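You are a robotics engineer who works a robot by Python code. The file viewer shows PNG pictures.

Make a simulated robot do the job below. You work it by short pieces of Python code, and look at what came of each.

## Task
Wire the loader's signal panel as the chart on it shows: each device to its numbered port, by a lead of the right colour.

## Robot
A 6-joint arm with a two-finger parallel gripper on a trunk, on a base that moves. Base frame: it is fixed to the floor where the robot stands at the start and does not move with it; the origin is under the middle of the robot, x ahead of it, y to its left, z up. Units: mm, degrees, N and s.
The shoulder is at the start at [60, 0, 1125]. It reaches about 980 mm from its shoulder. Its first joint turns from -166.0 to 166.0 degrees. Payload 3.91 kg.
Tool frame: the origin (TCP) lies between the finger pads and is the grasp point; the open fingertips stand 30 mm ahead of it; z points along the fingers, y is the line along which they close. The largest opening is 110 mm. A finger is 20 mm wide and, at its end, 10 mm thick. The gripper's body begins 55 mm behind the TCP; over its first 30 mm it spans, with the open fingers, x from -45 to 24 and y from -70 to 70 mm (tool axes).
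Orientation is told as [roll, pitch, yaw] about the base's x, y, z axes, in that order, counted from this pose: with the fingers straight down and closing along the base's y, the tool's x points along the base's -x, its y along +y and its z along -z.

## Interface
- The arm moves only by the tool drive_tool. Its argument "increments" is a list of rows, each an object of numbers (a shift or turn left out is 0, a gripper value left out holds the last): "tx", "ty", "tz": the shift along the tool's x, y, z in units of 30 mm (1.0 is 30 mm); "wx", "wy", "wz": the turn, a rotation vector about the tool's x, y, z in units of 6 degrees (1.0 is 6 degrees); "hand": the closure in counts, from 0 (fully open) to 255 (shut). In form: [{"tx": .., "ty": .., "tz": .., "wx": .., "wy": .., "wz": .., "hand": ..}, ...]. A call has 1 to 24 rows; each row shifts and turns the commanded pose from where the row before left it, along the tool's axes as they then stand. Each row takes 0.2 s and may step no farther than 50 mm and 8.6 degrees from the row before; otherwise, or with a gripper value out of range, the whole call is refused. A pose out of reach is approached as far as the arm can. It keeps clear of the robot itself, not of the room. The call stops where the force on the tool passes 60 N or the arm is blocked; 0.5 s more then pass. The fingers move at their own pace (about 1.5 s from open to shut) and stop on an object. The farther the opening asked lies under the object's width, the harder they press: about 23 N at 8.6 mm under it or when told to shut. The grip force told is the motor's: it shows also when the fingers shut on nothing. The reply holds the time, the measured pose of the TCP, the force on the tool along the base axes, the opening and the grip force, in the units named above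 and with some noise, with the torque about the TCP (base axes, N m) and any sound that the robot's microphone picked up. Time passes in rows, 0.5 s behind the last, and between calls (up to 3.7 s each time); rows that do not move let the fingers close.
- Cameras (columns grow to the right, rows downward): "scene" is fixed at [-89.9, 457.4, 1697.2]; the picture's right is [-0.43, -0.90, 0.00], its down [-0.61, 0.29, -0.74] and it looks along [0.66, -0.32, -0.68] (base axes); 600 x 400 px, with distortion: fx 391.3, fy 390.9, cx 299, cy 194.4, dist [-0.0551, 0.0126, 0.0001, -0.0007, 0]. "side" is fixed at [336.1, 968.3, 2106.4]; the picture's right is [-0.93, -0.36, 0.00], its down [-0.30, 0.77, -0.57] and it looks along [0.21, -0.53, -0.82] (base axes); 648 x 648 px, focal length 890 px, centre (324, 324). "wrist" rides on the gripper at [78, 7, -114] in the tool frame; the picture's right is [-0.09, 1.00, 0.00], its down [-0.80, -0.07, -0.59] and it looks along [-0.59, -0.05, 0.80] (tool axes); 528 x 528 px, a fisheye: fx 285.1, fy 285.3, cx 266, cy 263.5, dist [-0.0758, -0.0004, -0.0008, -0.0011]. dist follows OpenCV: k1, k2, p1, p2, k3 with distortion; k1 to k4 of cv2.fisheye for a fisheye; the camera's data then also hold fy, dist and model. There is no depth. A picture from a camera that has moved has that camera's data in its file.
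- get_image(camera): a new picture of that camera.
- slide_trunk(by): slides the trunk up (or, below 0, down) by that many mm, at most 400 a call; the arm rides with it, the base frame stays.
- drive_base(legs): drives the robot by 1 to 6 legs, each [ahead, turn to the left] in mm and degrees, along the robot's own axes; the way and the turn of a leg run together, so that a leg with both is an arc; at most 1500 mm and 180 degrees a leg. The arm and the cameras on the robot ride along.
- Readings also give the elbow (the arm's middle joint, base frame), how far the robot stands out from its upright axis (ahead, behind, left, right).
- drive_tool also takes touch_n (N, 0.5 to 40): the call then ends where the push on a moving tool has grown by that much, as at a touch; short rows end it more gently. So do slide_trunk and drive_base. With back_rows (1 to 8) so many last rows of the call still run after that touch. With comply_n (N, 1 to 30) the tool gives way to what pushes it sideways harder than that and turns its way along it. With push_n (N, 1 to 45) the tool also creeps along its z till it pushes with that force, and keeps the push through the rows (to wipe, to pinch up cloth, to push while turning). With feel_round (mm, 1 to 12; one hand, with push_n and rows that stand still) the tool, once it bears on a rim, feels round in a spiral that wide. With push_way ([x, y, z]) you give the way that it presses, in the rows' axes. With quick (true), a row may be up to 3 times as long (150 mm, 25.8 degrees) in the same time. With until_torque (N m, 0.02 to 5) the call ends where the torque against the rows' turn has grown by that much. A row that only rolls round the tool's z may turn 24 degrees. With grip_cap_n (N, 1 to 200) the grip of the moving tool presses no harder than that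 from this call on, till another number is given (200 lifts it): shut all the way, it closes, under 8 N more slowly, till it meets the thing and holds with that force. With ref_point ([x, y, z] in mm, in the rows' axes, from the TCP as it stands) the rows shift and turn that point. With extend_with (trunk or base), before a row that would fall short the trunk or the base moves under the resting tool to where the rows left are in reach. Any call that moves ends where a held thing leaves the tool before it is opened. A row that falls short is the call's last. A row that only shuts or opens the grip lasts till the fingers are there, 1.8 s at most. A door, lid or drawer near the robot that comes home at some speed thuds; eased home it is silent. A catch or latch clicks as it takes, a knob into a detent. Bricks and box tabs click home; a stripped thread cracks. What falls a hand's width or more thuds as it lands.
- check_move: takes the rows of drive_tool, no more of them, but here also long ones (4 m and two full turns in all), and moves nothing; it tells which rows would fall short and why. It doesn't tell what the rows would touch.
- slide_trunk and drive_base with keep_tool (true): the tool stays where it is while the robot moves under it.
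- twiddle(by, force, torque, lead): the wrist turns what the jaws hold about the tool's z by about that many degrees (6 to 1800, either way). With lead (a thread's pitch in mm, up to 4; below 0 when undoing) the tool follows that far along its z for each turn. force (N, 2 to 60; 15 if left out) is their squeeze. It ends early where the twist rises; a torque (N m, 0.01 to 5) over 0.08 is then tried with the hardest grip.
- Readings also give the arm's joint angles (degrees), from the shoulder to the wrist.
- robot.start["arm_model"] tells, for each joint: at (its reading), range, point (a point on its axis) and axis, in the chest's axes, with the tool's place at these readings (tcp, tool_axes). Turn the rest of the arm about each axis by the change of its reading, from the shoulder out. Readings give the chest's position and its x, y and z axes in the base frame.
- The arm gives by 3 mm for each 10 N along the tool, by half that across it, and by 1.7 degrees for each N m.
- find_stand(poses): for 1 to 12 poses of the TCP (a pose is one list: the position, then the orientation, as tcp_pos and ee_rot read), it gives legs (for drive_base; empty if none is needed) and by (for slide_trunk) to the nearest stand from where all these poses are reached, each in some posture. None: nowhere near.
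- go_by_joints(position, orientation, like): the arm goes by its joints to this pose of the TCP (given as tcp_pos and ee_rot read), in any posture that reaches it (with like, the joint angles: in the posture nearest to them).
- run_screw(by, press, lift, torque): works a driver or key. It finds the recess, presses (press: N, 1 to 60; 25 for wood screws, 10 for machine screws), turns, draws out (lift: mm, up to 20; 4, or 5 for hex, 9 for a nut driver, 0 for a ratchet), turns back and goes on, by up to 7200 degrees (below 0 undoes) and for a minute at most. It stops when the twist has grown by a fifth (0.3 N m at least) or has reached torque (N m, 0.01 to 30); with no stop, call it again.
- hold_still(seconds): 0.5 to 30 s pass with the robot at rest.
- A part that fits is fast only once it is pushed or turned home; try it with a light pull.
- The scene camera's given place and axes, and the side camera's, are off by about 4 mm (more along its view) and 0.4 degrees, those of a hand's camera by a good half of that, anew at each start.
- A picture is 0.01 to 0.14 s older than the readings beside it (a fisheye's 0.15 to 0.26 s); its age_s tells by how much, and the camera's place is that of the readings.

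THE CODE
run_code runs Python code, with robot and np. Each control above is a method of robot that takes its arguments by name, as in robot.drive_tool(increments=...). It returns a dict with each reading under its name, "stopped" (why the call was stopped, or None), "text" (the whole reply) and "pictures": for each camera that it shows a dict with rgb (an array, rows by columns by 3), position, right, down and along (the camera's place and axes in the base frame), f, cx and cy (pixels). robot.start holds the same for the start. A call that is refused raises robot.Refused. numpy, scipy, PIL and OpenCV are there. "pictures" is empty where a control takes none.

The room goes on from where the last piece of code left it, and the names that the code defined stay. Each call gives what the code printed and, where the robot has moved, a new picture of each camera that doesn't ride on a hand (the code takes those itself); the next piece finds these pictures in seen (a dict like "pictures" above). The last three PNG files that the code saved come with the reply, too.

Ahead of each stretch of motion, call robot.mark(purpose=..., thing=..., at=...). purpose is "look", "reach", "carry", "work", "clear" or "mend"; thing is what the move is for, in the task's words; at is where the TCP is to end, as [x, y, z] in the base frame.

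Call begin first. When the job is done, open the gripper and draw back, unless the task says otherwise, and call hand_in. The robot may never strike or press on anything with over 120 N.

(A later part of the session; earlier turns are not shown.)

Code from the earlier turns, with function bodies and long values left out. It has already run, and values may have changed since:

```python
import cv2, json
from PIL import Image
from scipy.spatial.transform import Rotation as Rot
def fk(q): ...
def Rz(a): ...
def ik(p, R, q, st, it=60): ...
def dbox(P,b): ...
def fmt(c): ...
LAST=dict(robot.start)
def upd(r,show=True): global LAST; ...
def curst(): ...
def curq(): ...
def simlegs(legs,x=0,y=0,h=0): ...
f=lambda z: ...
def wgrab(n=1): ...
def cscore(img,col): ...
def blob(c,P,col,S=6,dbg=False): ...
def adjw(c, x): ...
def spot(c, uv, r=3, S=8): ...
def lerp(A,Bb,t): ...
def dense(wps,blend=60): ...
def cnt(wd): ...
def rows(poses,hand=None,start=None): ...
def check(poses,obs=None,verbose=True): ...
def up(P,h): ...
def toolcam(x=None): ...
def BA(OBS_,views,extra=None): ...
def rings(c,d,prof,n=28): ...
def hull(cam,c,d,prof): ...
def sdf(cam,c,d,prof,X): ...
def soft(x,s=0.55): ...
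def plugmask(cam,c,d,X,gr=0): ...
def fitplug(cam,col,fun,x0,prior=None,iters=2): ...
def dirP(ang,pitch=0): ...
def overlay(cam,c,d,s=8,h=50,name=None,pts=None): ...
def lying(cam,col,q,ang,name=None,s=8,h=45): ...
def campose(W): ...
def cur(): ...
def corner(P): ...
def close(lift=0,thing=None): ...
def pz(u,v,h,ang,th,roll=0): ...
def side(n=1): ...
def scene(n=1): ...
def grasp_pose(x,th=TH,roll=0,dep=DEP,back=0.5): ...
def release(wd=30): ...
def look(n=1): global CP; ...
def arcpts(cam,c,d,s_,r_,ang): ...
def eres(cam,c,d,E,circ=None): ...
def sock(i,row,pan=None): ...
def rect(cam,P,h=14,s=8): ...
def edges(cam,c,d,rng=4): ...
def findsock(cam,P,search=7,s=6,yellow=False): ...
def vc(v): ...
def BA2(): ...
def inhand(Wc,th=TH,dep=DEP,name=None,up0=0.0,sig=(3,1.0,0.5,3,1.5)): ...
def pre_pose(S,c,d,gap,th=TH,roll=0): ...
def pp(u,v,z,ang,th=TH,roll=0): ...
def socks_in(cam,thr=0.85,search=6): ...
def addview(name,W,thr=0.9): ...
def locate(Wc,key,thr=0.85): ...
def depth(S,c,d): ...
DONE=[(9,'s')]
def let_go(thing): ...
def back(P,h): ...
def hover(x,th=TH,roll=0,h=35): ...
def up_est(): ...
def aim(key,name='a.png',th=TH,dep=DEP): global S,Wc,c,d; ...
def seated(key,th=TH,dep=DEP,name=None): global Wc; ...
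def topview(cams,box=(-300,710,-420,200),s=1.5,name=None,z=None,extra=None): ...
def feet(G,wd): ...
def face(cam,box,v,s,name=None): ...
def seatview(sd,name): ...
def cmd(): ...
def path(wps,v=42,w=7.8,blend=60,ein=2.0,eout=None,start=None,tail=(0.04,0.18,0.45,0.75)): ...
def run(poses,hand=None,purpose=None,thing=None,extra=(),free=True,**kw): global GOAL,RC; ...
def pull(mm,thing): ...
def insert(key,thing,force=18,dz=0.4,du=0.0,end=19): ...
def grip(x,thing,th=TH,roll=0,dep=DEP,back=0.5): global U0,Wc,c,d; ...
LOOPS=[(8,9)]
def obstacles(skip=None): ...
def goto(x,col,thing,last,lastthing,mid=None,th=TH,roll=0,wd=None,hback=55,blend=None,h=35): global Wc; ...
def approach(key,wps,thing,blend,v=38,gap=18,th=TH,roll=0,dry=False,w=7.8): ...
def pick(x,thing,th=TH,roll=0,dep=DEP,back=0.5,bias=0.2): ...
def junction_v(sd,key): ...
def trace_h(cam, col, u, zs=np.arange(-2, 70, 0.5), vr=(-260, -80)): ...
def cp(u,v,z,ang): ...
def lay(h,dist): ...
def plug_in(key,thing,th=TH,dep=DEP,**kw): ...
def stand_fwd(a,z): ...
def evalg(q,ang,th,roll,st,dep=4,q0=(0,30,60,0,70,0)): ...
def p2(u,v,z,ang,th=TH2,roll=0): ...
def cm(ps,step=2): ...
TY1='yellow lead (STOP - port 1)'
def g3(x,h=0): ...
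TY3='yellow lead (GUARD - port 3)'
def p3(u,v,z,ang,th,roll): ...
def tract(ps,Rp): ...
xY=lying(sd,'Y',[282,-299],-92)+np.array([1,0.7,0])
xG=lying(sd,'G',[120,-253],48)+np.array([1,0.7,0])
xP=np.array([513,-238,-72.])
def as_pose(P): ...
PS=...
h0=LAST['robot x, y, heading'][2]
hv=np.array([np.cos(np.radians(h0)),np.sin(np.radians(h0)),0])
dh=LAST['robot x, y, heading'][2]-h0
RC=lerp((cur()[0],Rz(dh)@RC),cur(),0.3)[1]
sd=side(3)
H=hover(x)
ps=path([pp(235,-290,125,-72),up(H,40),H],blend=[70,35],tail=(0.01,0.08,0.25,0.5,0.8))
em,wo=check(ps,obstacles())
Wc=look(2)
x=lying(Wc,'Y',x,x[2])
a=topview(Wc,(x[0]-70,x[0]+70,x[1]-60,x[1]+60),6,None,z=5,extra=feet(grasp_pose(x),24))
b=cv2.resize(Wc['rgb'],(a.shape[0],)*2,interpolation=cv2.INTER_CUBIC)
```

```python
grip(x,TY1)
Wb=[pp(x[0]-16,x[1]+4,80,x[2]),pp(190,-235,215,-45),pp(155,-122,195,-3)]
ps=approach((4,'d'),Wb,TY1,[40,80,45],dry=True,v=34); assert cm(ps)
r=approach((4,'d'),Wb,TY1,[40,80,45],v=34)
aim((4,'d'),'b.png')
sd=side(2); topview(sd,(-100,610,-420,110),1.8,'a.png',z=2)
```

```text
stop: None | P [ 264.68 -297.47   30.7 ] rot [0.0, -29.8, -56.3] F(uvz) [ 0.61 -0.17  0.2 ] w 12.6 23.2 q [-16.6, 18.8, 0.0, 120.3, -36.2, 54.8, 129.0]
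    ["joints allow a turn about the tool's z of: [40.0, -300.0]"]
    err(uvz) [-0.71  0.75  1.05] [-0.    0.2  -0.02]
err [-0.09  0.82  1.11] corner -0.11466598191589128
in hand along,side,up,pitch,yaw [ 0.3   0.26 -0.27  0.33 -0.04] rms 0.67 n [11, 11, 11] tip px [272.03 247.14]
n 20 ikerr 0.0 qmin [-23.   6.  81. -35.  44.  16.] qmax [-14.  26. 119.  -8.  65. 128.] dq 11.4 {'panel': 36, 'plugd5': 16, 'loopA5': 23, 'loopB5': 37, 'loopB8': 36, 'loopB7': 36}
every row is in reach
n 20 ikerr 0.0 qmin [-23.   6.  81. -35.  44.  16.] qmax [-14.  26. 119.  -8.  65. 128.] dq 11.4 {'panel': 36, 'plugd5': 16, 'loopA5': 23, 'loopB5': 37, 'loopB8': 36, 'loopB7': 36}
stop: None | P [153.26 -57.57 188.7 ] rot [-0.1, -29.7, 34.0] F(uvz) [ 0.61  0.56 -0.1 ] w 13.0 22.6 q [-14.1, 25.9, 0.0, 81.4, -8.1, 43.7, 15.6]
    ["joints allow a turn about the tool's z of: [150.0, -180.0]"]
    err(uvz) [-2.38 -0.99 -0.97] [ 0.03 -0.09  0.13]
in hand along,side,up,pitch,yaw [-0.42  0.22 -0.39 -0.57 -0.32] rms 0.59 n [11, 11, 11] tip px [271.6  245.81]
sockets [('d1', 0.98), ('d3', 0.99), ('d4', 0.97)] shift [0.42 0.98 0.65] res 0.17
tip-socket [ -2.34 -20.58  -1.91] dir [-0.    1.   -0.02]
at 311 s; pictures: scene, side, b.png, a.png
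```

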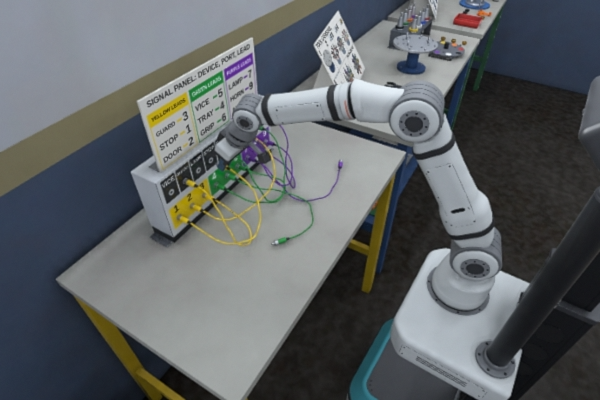

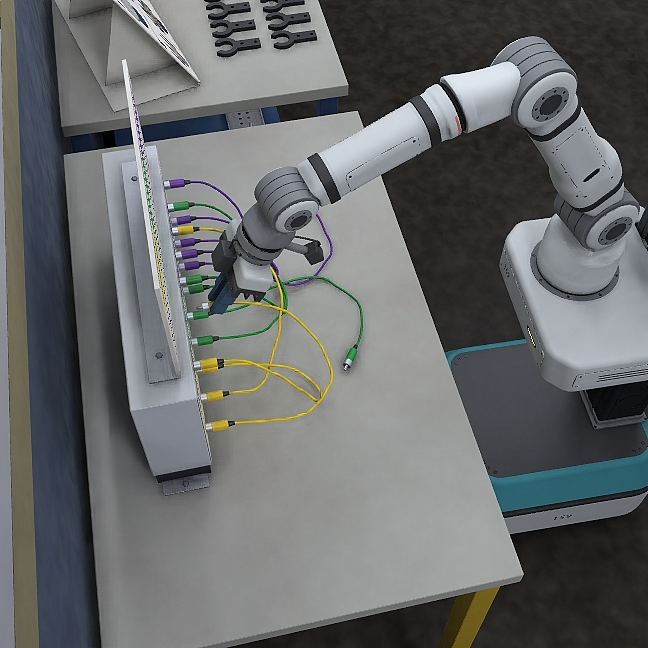

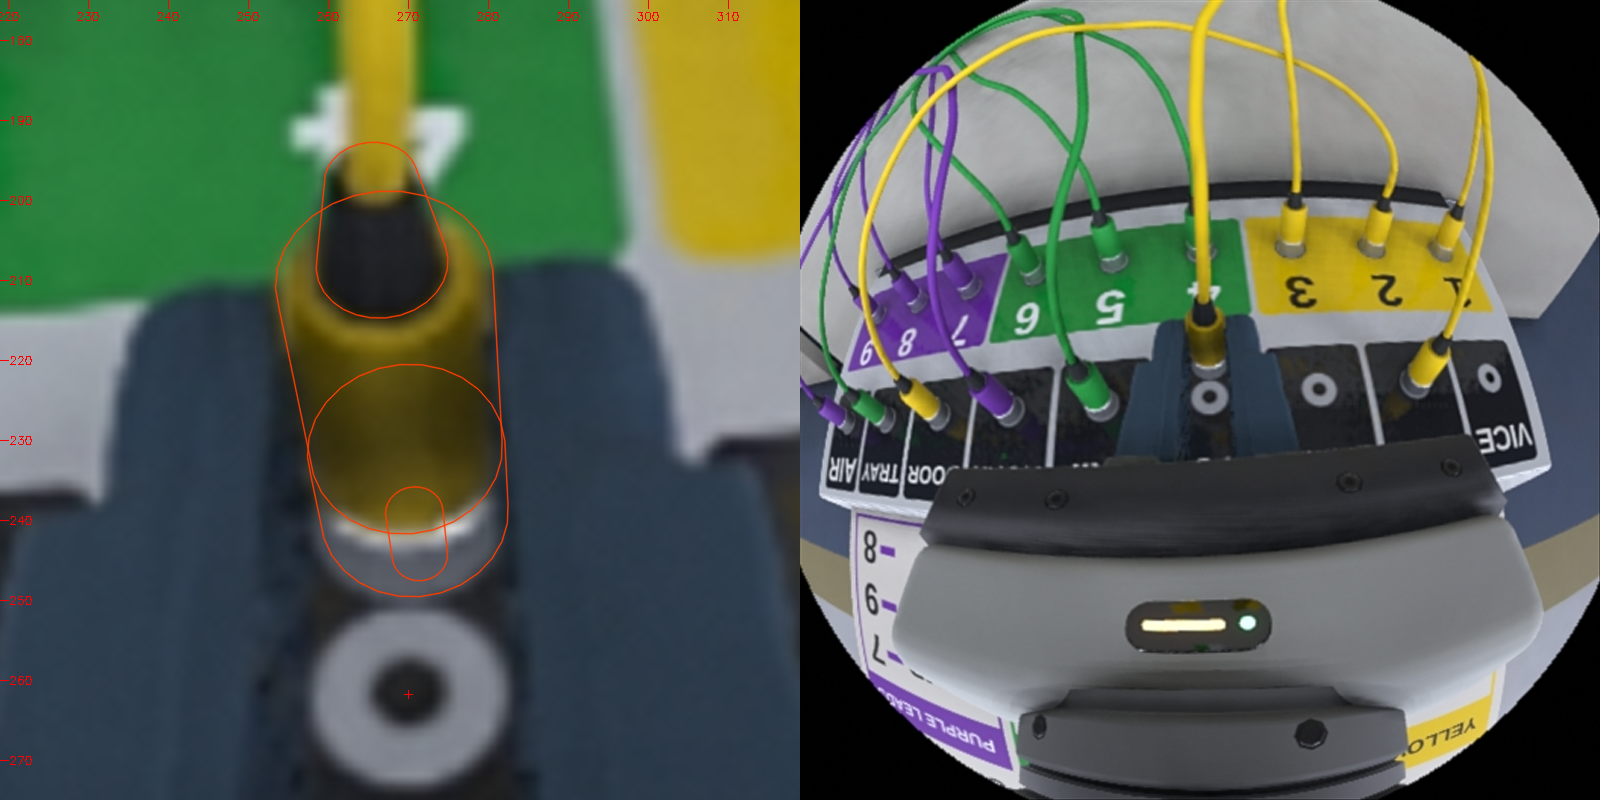

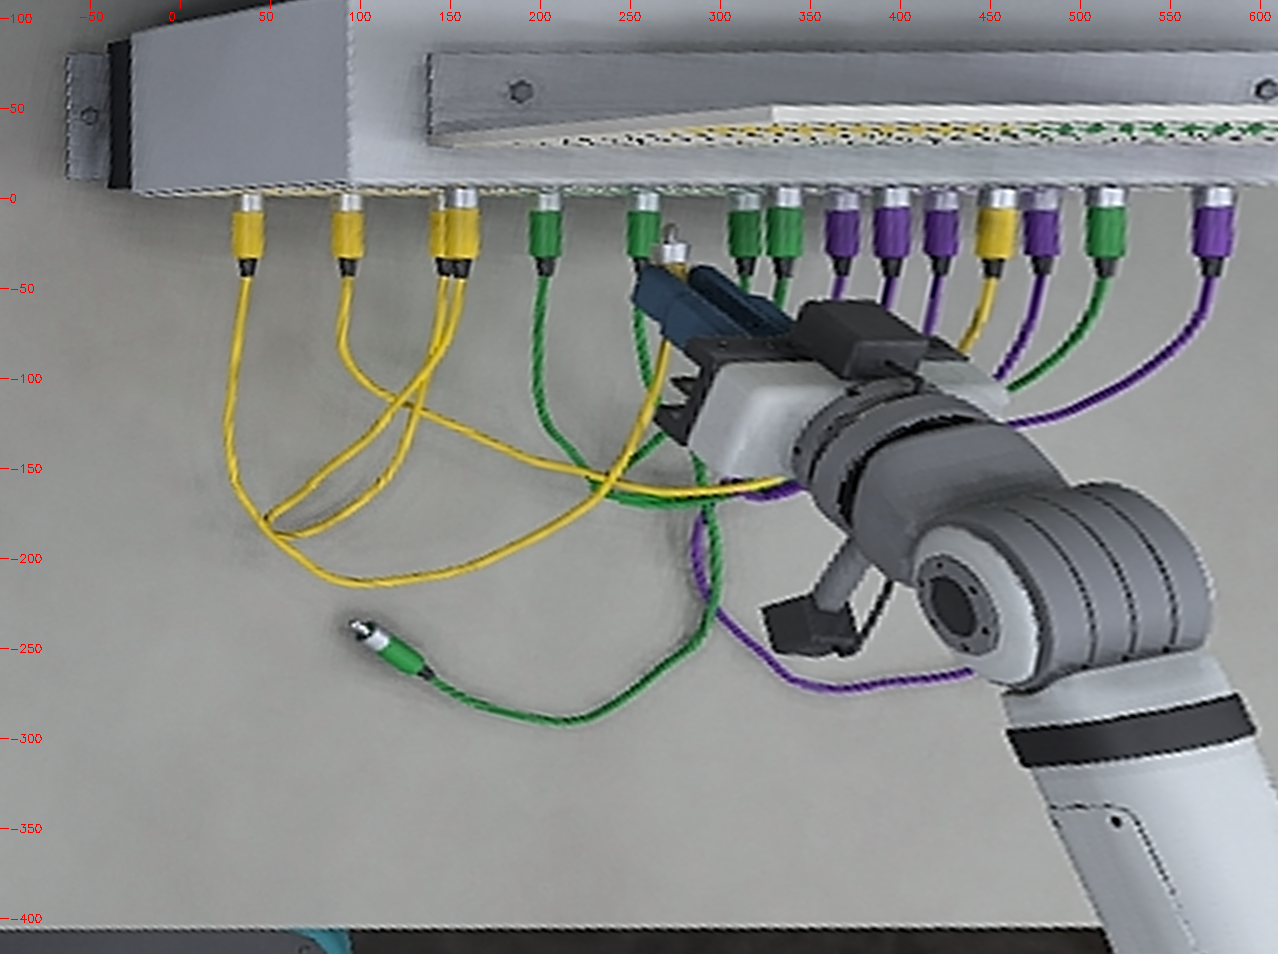

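```python
ok=plug_in((4,'d'),TY1,dz=0.2)
sd=side(3); print(ok,[(k,junction_v(sd,k)) for k in DONE[-3:]])
if ok: LOOPS.append((1,4))
topview(sd,(-100,610,-420,110),1.8,'a.png',z=2)
x=lying(sd,'G',[120,-253],52)+np.array([1,0.7,0])
H=hover(x)
mid=[pp(135,-205,225,22),pp(121,-255,135,48)]
ps=path([back(cur(),50)]+mid+[up(H,50),H],blend=[35,80,60,40],tail=(0.01,0.08,0.25,0.5,0.8)); em,wo=check(ps,obstacles((4,'d'))); cm(ps+[grasp_pose(x)]*2); check([grasp_pose(x)],obstacles())
```

```text
stop: stopped in row 14: the force on the tool changed by as much as was asked; the commanded pose now lies on the row's line, as far along as the tool got | P [156.55 -29.5  191.1 ] rot [0.1, -28.7, 34.0] F(uvz) [ 0.2  -4.94  0.3 ] w 12.4 23.0 q [-13.3, 30.5, 0.0, 73.4, -6.7, 48.0, 13.6]
    ["joints allow a turn about the tool's z of: [150.0, -180.0]", 'heard: snap', "stopped in row 14: the force on the tool changed by as much as was asked; the commanded pose now lies on the row's line, as far along as the tool got"]
    err(uvz) [  0.71 -11.62  -0.05] [-0.98  0.11  0.19]
in hand along,side,up,pitch,yaw [-0.59  0.13 -0.32  0.11 -0.12] rms 0.55 n [11, 11, 11] tip px [271.65 246.31]
sockets [('d1', 0.97), ('d3', 0.99)] shift [0.17 0.37 0.32] res 0.08
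TARGET SOCKET NOT SEEN
seat [-0.24  7.31  0.42]
stop: None | P [156.88 -30.8  190.3 ] rot [-0.1, -29.7, 34.1] F(uvz) [-1.67  3.27 -1.5 ] w 12.4 23.3 q [-13.3, 29.8, 0.0, 74.8, -7.1, 46.4, 13.9]
    ["joints allow a turn about the tool's z of: [150.0, -180.0]"]
    err(uvz) [ 1.34  2.6  -1.  ] [ 0.02 -0.06  0.19]
in hand along,side,up,pitch,yaw [-0.55  0.11 -0.35 -0.03 -0.09] rms 0.6 n [11, 11, 11] tip px [271.63 246.2 ]
sockets [('d1', 0.97), ('d3', 0.99)] shift [ 0.39  0.45 -0.5 ] res 0.33
TARGET SOCKET NOT SEEN
seat [-0.15  7.12  1.  ]
True [((3, 's'), -8.7), ((2, 'd'), -8.6), ((4, 'd'), -8.1)]
plug [ 119.32 -252.72   54.54] rms 0.125 grow -0.17
n 15 ikerr 0.0 qmin [-15.   2.  75.  -7.  31. -83.] qmax [-11.  28. 123.  45.  49.  14.] dq 13.6 {'panel': 17, 'plugd5': 19, 'loopA5': 38, 'loopB5': 37, 'loopB8': 28, 'loopB7': 28, 'loopB2': 36}
every row is in reach
n 1 ikerr 0.0 qmin [-11.  16. 125.  53.  27. -92.] qmax [-11.  16. 125.  53.  27. -92.] dq 105.7 {'loopB5': 36, 'loopB8': 15, 'loopB7': 15, 'loopB2': 36, 'loopB4': 30}
at 315 s; pictures: scene, side, b.png, a.png
```

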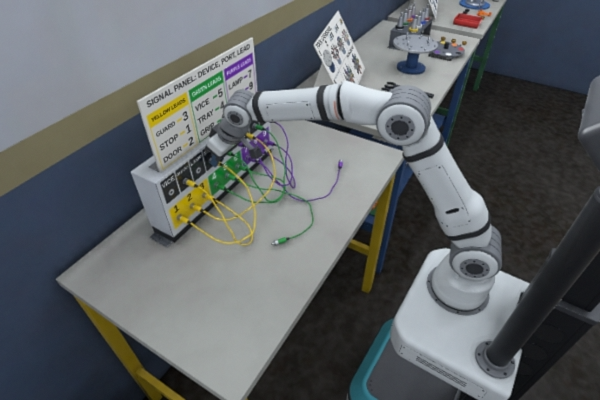

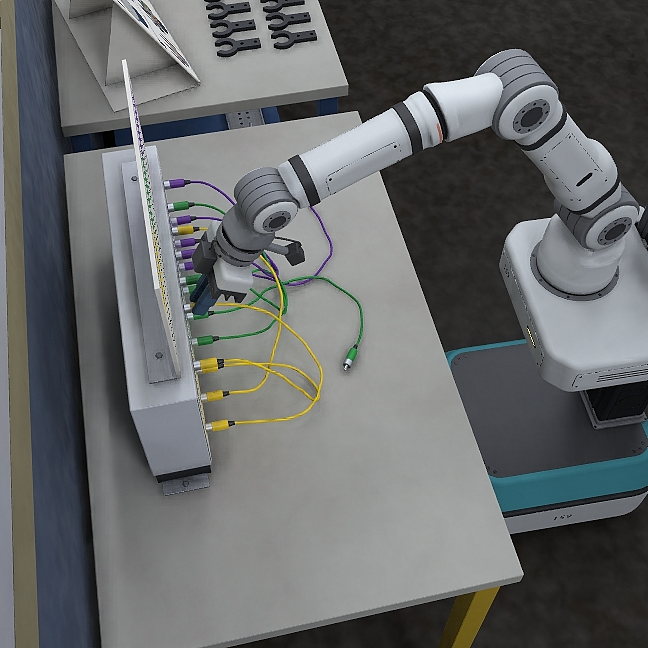

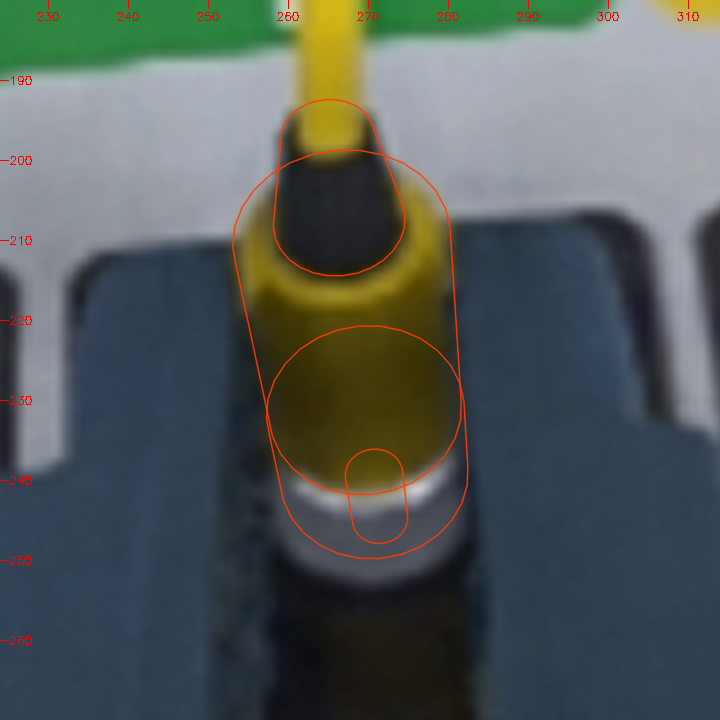

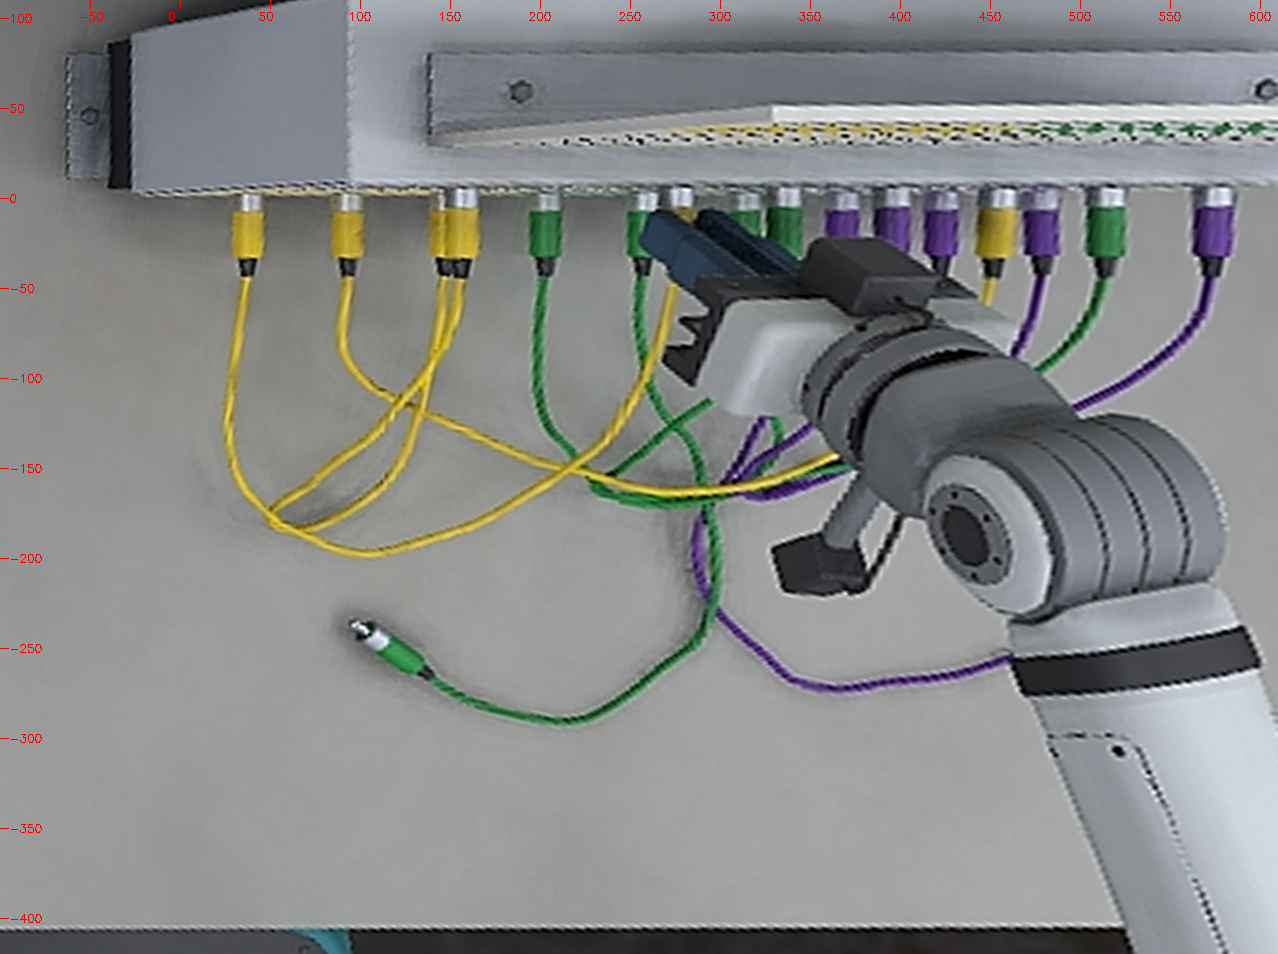

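```python
TG='green lead (VICE - port 5)'
x=goto(x,'G',TG,(4,'d'),TY1,mid=mid,hback=50,blend=[35,80,60,40])
```

```text
stop: None | P [156.27 -29.92 191.5 ] rot [-0.1, -29.7, 34.1] F(uvz) [-0.14 -0.03  0.  ] w 27.7 0.0 q [-13.3, 29.9, 0.0, 74.6, -7.1, 46.5, 13.9]
    ['mean force: [0.32, 0.85, -0.59]', "joints allow a turn about the tool's z of: [150.0, -180.0]"]
n 15 ikerr 0.0 qmin [-15.   2.  75.  -7.  31. -83.] qmax [-11.  28. 123.  45.  49.  14.] dq 13.6 {'panel': 17, 'plugd5': 19, 'loopA5': 39, 'loopB5': 37, 'loopB8': 28, 'loopB7': 28, 'loopB2': 36}
stop: None | P [ 130.64 -261.56   63.6 ] rot [0.0, -30.2, 88.5] F(uvz) [ 0.   -0.72  0.1 ] w 27.7 0.1 q [-10.2, 11.9, 0.0, 124.1, 46.2, 30.7, -84.7]
    ["joints allow a turn about the tool's z of: [250.0, -90.0]"]
    err(uvz) [ 1.83 -3.5  -1.18] [0.12 0.16 0.35]
plug [ 121.84 -251.89   55.08] rms 0.108 grow -0.79
at 320 s; pictures: scene, side, a.png
```

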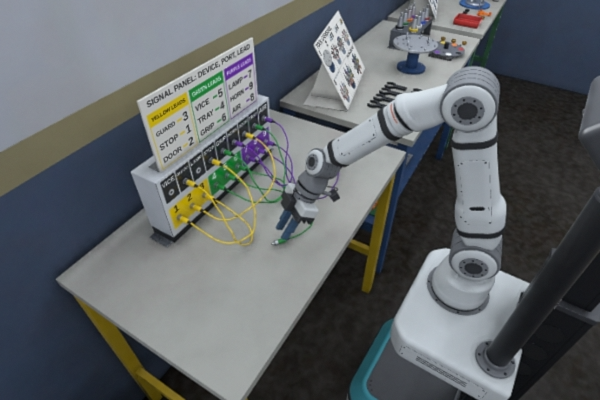

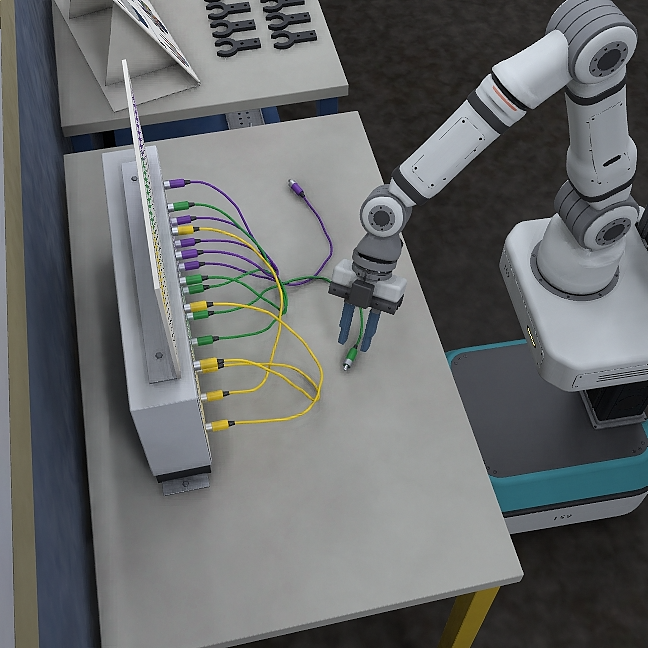

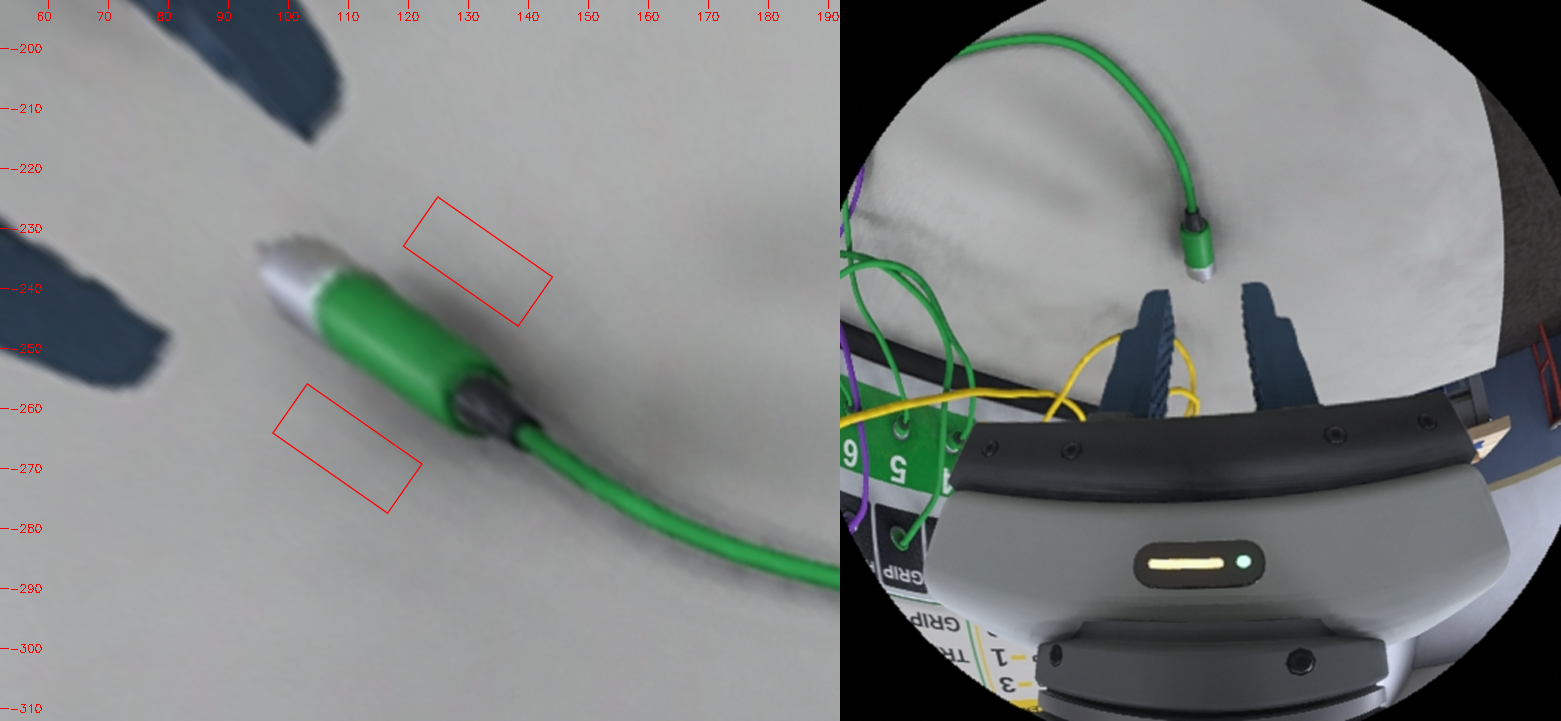

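```python
grip(x,TG)
Wb=[pp(x[0],x[1]-4,85,x[2]),pp(85,-215,200,28),pp(2,-118,190,2)]
ps=approach((1,'d'),Wb,TG,[40,70,40],dry=True,v=30); assert cm(ps)
r=approach((1,'d'),Wb,TG,[40,70,40],v=30)
aim((1,'d'),'b.png')
sd=side(2); topview(sd,(-100,610,-420,110),1.8,'a.png',z=2)
```

```text
stop: None | P [ 128.64 -256.99   30.2 ] rot [0.1, -30.1, 88.8] F(uvz) [-0.67  0.8   0.  ] w 12.7 23.5 q [-10.3, 16.1, 0.0, 125.0, 52.9, 27.8, -92.8]
    ["joints allow a turn about the tool's z of: [260.0, -80.0]"]
    err(uvz) [-1.74  0.86  0.68] [-0.01  0.13  0.16]
err [-1.8   0.51  0.16] corner -1.0219163284781416
in hand along,side,up,pitch,yaw [-0.08  0.12  0.38 -0.04 -0.26] rms 0.34 n [11, 11, 11] tip px [271.61 247.53]
n 18 ikerr 0.0 qmin [-30.   5.  69. -17.  29. -89.] qmax [-11.  34. 125.  50.  51.  34.] dq 15.6 {'panel': 36, 'plugd2': 15, 'loopB5': 36, 'loopB8': 14, 'loopB7': 14, 'loopA2': 22, 'loopB2': 33, 'loopB4': 28}
every row is in reach
n 18 ikerr 0.0 qmin [-30.   5.  69. -17.  29. -89.] qmax [-11.  34. 125.  50.  51.  34.] dq 15.6 {'panel': 36, 'plugd2': 15, 'loopB5': 36, 'loopB8': 14, 'loopB7': 14, 'loopA2': 22, 'loopB2': 33, 'loopB4': 28}
stop: None | P [ -1.28 -56.66 188.7 ] rot [-0.1, -29.8, 34.3] F(uvz) [ 0.78 -1.   -0.5 ] w 12.7 22.5 q [-28.1, 33.8, 0.0, 68.5, -15.6, 51.3, 31.9]
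    ["joints allow a turn about the tool's z of: [140.0, -200.0]"]
    err(uvz) [-0.46  0.18 -0.25] [-0.24 -0.09  0.2 ]
in hand along,side,up,pitch,yaw [-1.07  0.13  0.47  1.26 -0.16] rms 0.21 n [11, 11, 11] tip px [271.69 247.95]
sockets [('d1', 0.92), ('d3', 0.98)] shift [ 0.76  1.35 -0.13] res 0.2
tip-socket [ -1.7  -20.28   0.39] dir [-0.01  1.    0.02]
at 325 s; pictures: scene, side, b.png, a.png
```

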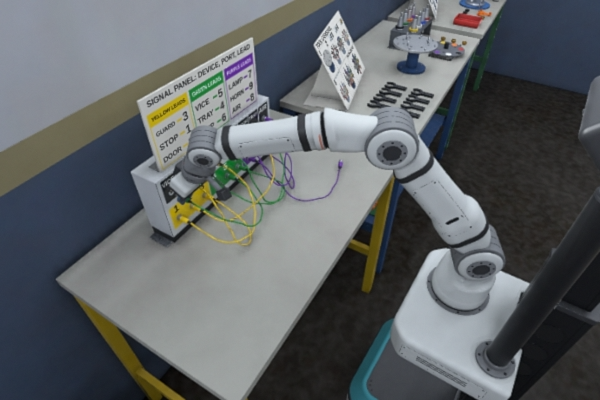

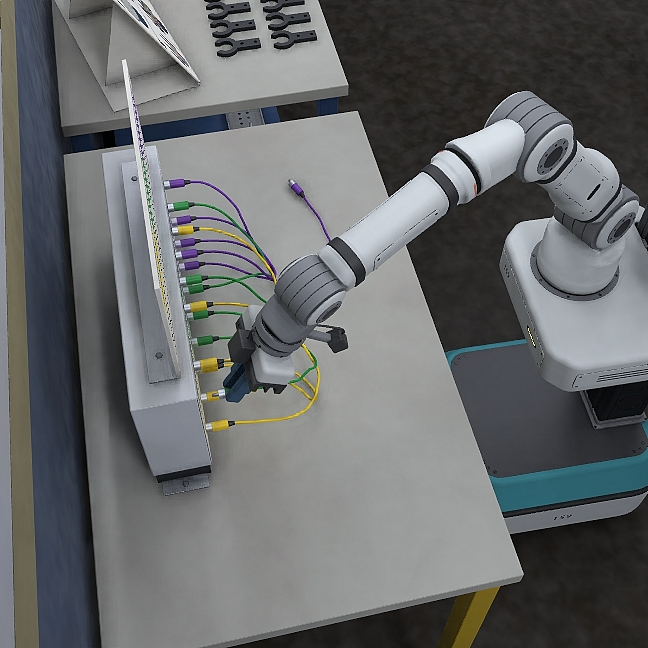

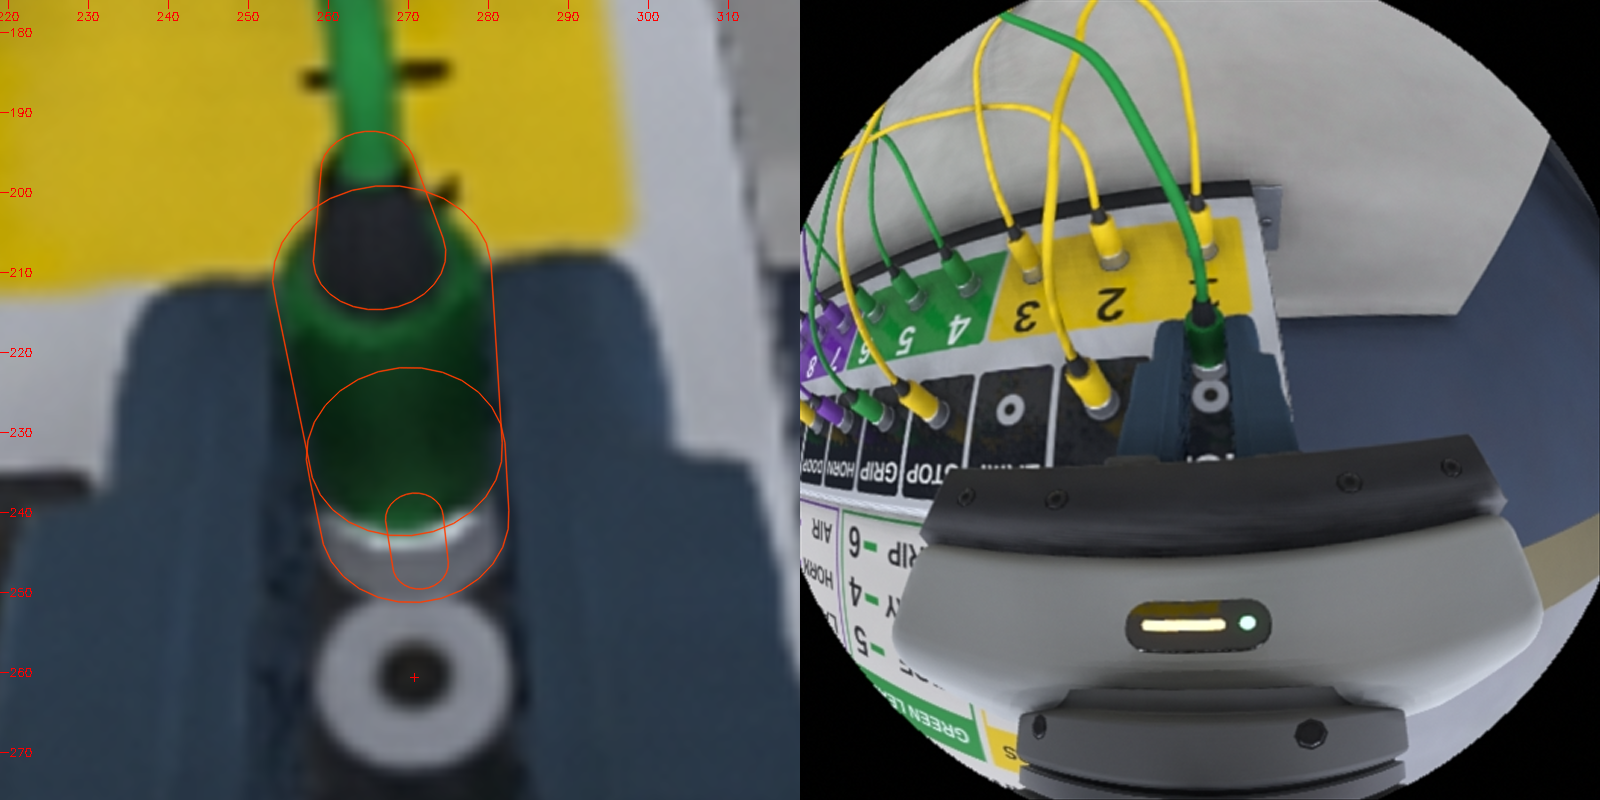

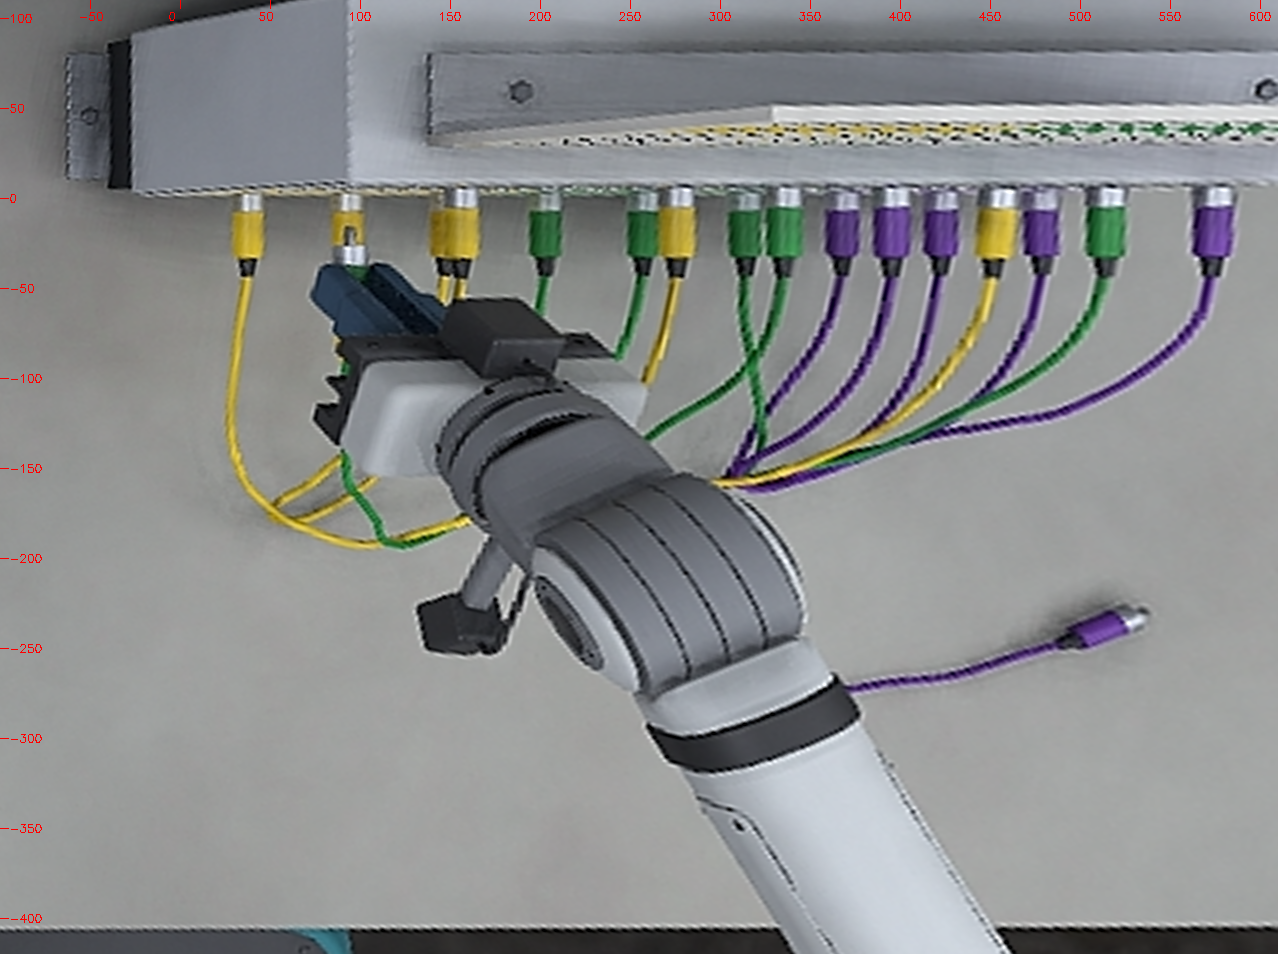

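```python
ok=plug_in((1,'d'),TG,dz=0.4)
sd=side(3); print(ok,[(k,junction_v(sd,k)) for k in DONE[-3:]])
if ok: LOOPS.append((5,1))
x=lying(sd,'P',[513,-238],-72)+np.array([1,0.7,0])
H=hover(x)
mid=[pp(170,-190,235,-22),pp(470,-240,150,-64)]
ps=path([back(cur(),55)]+mid+[up(H,50),H],blend=[35,90,70,45],tail=(0.01,0.08,0.25,0.5,0.8)); em,wo=check(ps,obstacles((1,'d'))); cm(ps+[grasp_pose(x)]*2); check([grasp_pose(x)],obstacles())
```

```text
stop: stopped in row 14: the force on the tool changed by as much as was asked; the commanded pose now lies on the row's line, as far along as the tool got | P [  0.43 -30.06 189.2 ] rot [-0.4, -29.3, 34.1] F(uvz) [-1.71 -5.11 -2.1 ] w 12.6 22.6 q [-27.0, 38.6, 0.0, 60.0, -14.4, 55.3, 29.6]
    ["joints allow a turn about the tool's z of: [140.0, -200.0]", 'heard: snap', "stopped in row 14: the force on the tool changed by as much as was asked; the commanded pose now lies on the row's line, as far along as the tool got"]
    err(uvz) [  0.37 -12.68   0.6 ] [-0.67 -0.33 -0.21]
in hand along,side,up,pitch,yaw [-0.75  0.06  0.3   0.75 -0.  ] rms 0.42 n [11, 11, 11] tip px [271.71 247.54]
sockets [('d3', 0.99)] shift [ 0.94 -0.06  0.47] res 0.02
TARGET SOCKET NOT SEEN
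seat [0.32 8.81 0.07]
stop: None | P [ -0.63 -28.4  189.  ] rot [0.0, -30.1, 34.1] F(uvz) [-0.81  4.38  0.1 ] w 12.6 23.1 q [-27.0, 37.8, 0.0, 61.6, -14.8, 53.6, 30.1]
    ["joints allow a turn about the tool's z of: [140.0, -200.0]"]
    err(uvz) [-0.9   4.57 -0.71] [ 0.13  0.03 -0.01]
in hand along,side,up,pitch,yaw [-0.92  0.1   0.36  1.05 -0.01] rms 0.24 n [11, 11, 11] tip px [271.77 247.74]
sockets [('d3', 0.99)] shift [ 0.   -0.06 -0.71] res 0.01
TARGET SOCKET NOT SEEN
seat [0.71 9.19 0.69]
True [((2, 'd'), -8.6), ((4, 'd'), -8.2), ((1, 'd'), -8.6)]
plug [ 505.14 -239.93  -67.79] rms 0.136 grow -0.14
n 21 ikerr 0.0 qmin [-28.   4.  62. -43.  35.  30.] qmax [ 14.  37. 115. -15.  56.  84.] dq 7.4 {'panel': 16, 'plugd2': 19, 'loopB9': 20, 'loopB6': 13, 'loopA2': 38}
every row is in reach
n 1 ikerr 0.0 qmin [ 14.  21. 116. -48.  32.  90.] qmax [ 14.  21. 116. -48.  32.  90.] dq 60.4 {'loopB9': 13, 'loopB6': 10}
at 329 s; pictures: scene, side, b.png
```

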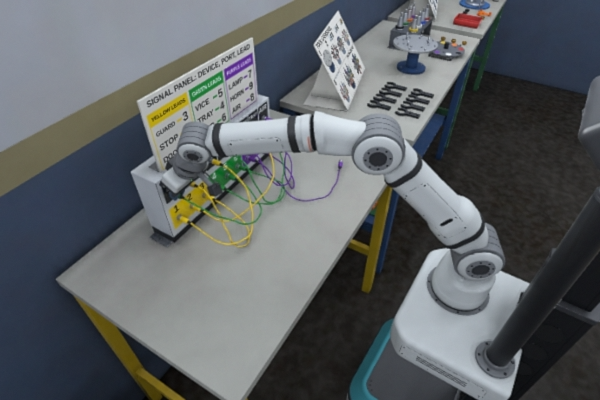

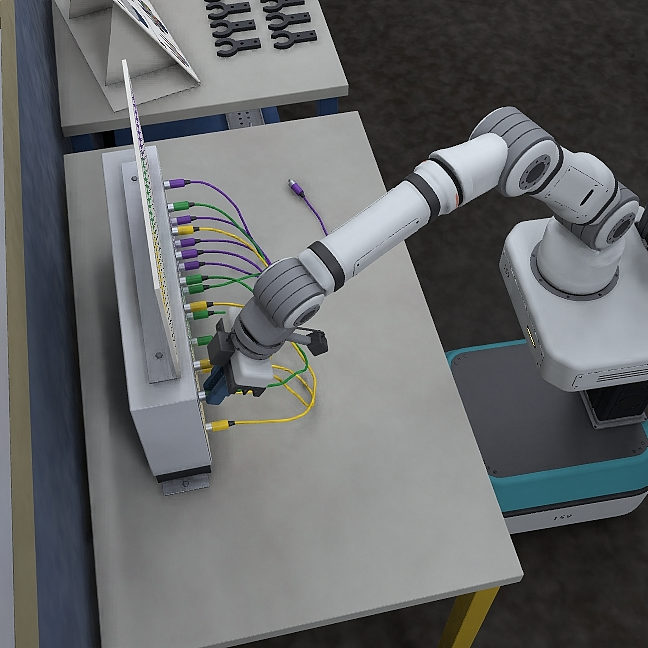

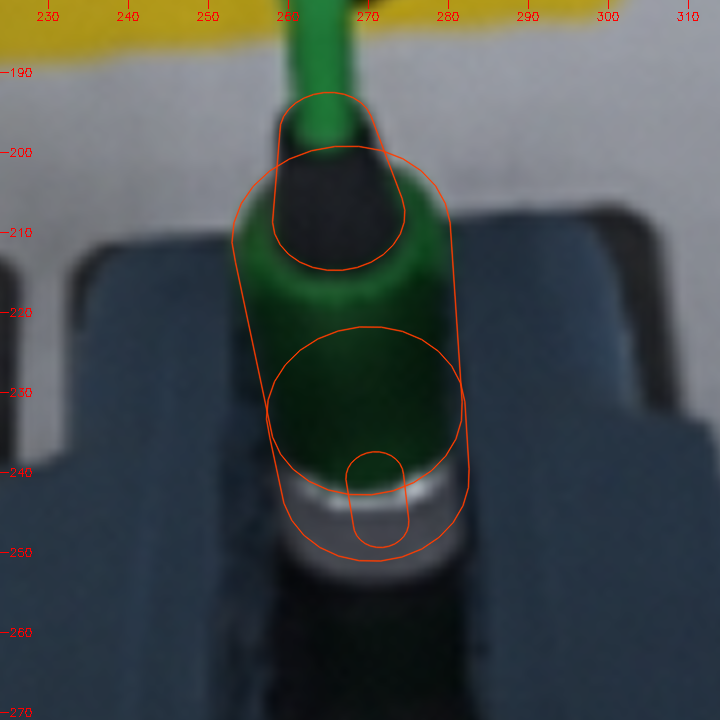

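```python
TP='purple lead (LAMP - port 7)'
x=goto(x,'P',TP,(1,'d'),TG,mid=mid,hback=55,blend=[35,90,70,45])
sd=side(2); topview(sd,(-100,610,-420,110),1.8,'b.png',z=2)
```

```text
stop: None | P [  1.76 -29.51 189.9 ] rot [0.0, -30.1, 34.1] F(uvz) [-0.47 -0.17  0.3 ] w 28.4 0.0 q [-27.0, 37.8, 0.0, 61.7, -14.7, 53.5, 29.9]
    ['mean force: [0.01, 0.64, -0.48]', "joints allow a turn about the tool's z of: [140.0, -200.0]"]
n 21 ikerr 0.0 qmin [-28.   4.  62. -43.  35.  30.] qmax [ 14.  36. 115. -15.  56.  84.] dq 7.4 {'panel': 17, 'plugd2': 17, 'loopB9': 20, 'loopB6': 13, 'loopA2': 38}
stop: None | P [ 495.78 -243.36   63.6 ] rot [0.0, -30.1, -34.5] F(uvz) [ 0.5  -0.33  0.5 ] w 28.4 0.1 q [14.1, 18.1, 0.0, 114.8, -43.0, 35.0, 84.7]
    ["joints allow a turn about the tool's z of: [80.0, -250.0]"]
    err(uvz) [-0.72 -0.2  -1.18] [ 0.04 -0.09 -0.32]
plug [ 507.98 -236.94  -69.28] rms 0.088 grow -0.64
at 335 s; pictures: scene, side, a.png, b.png
```

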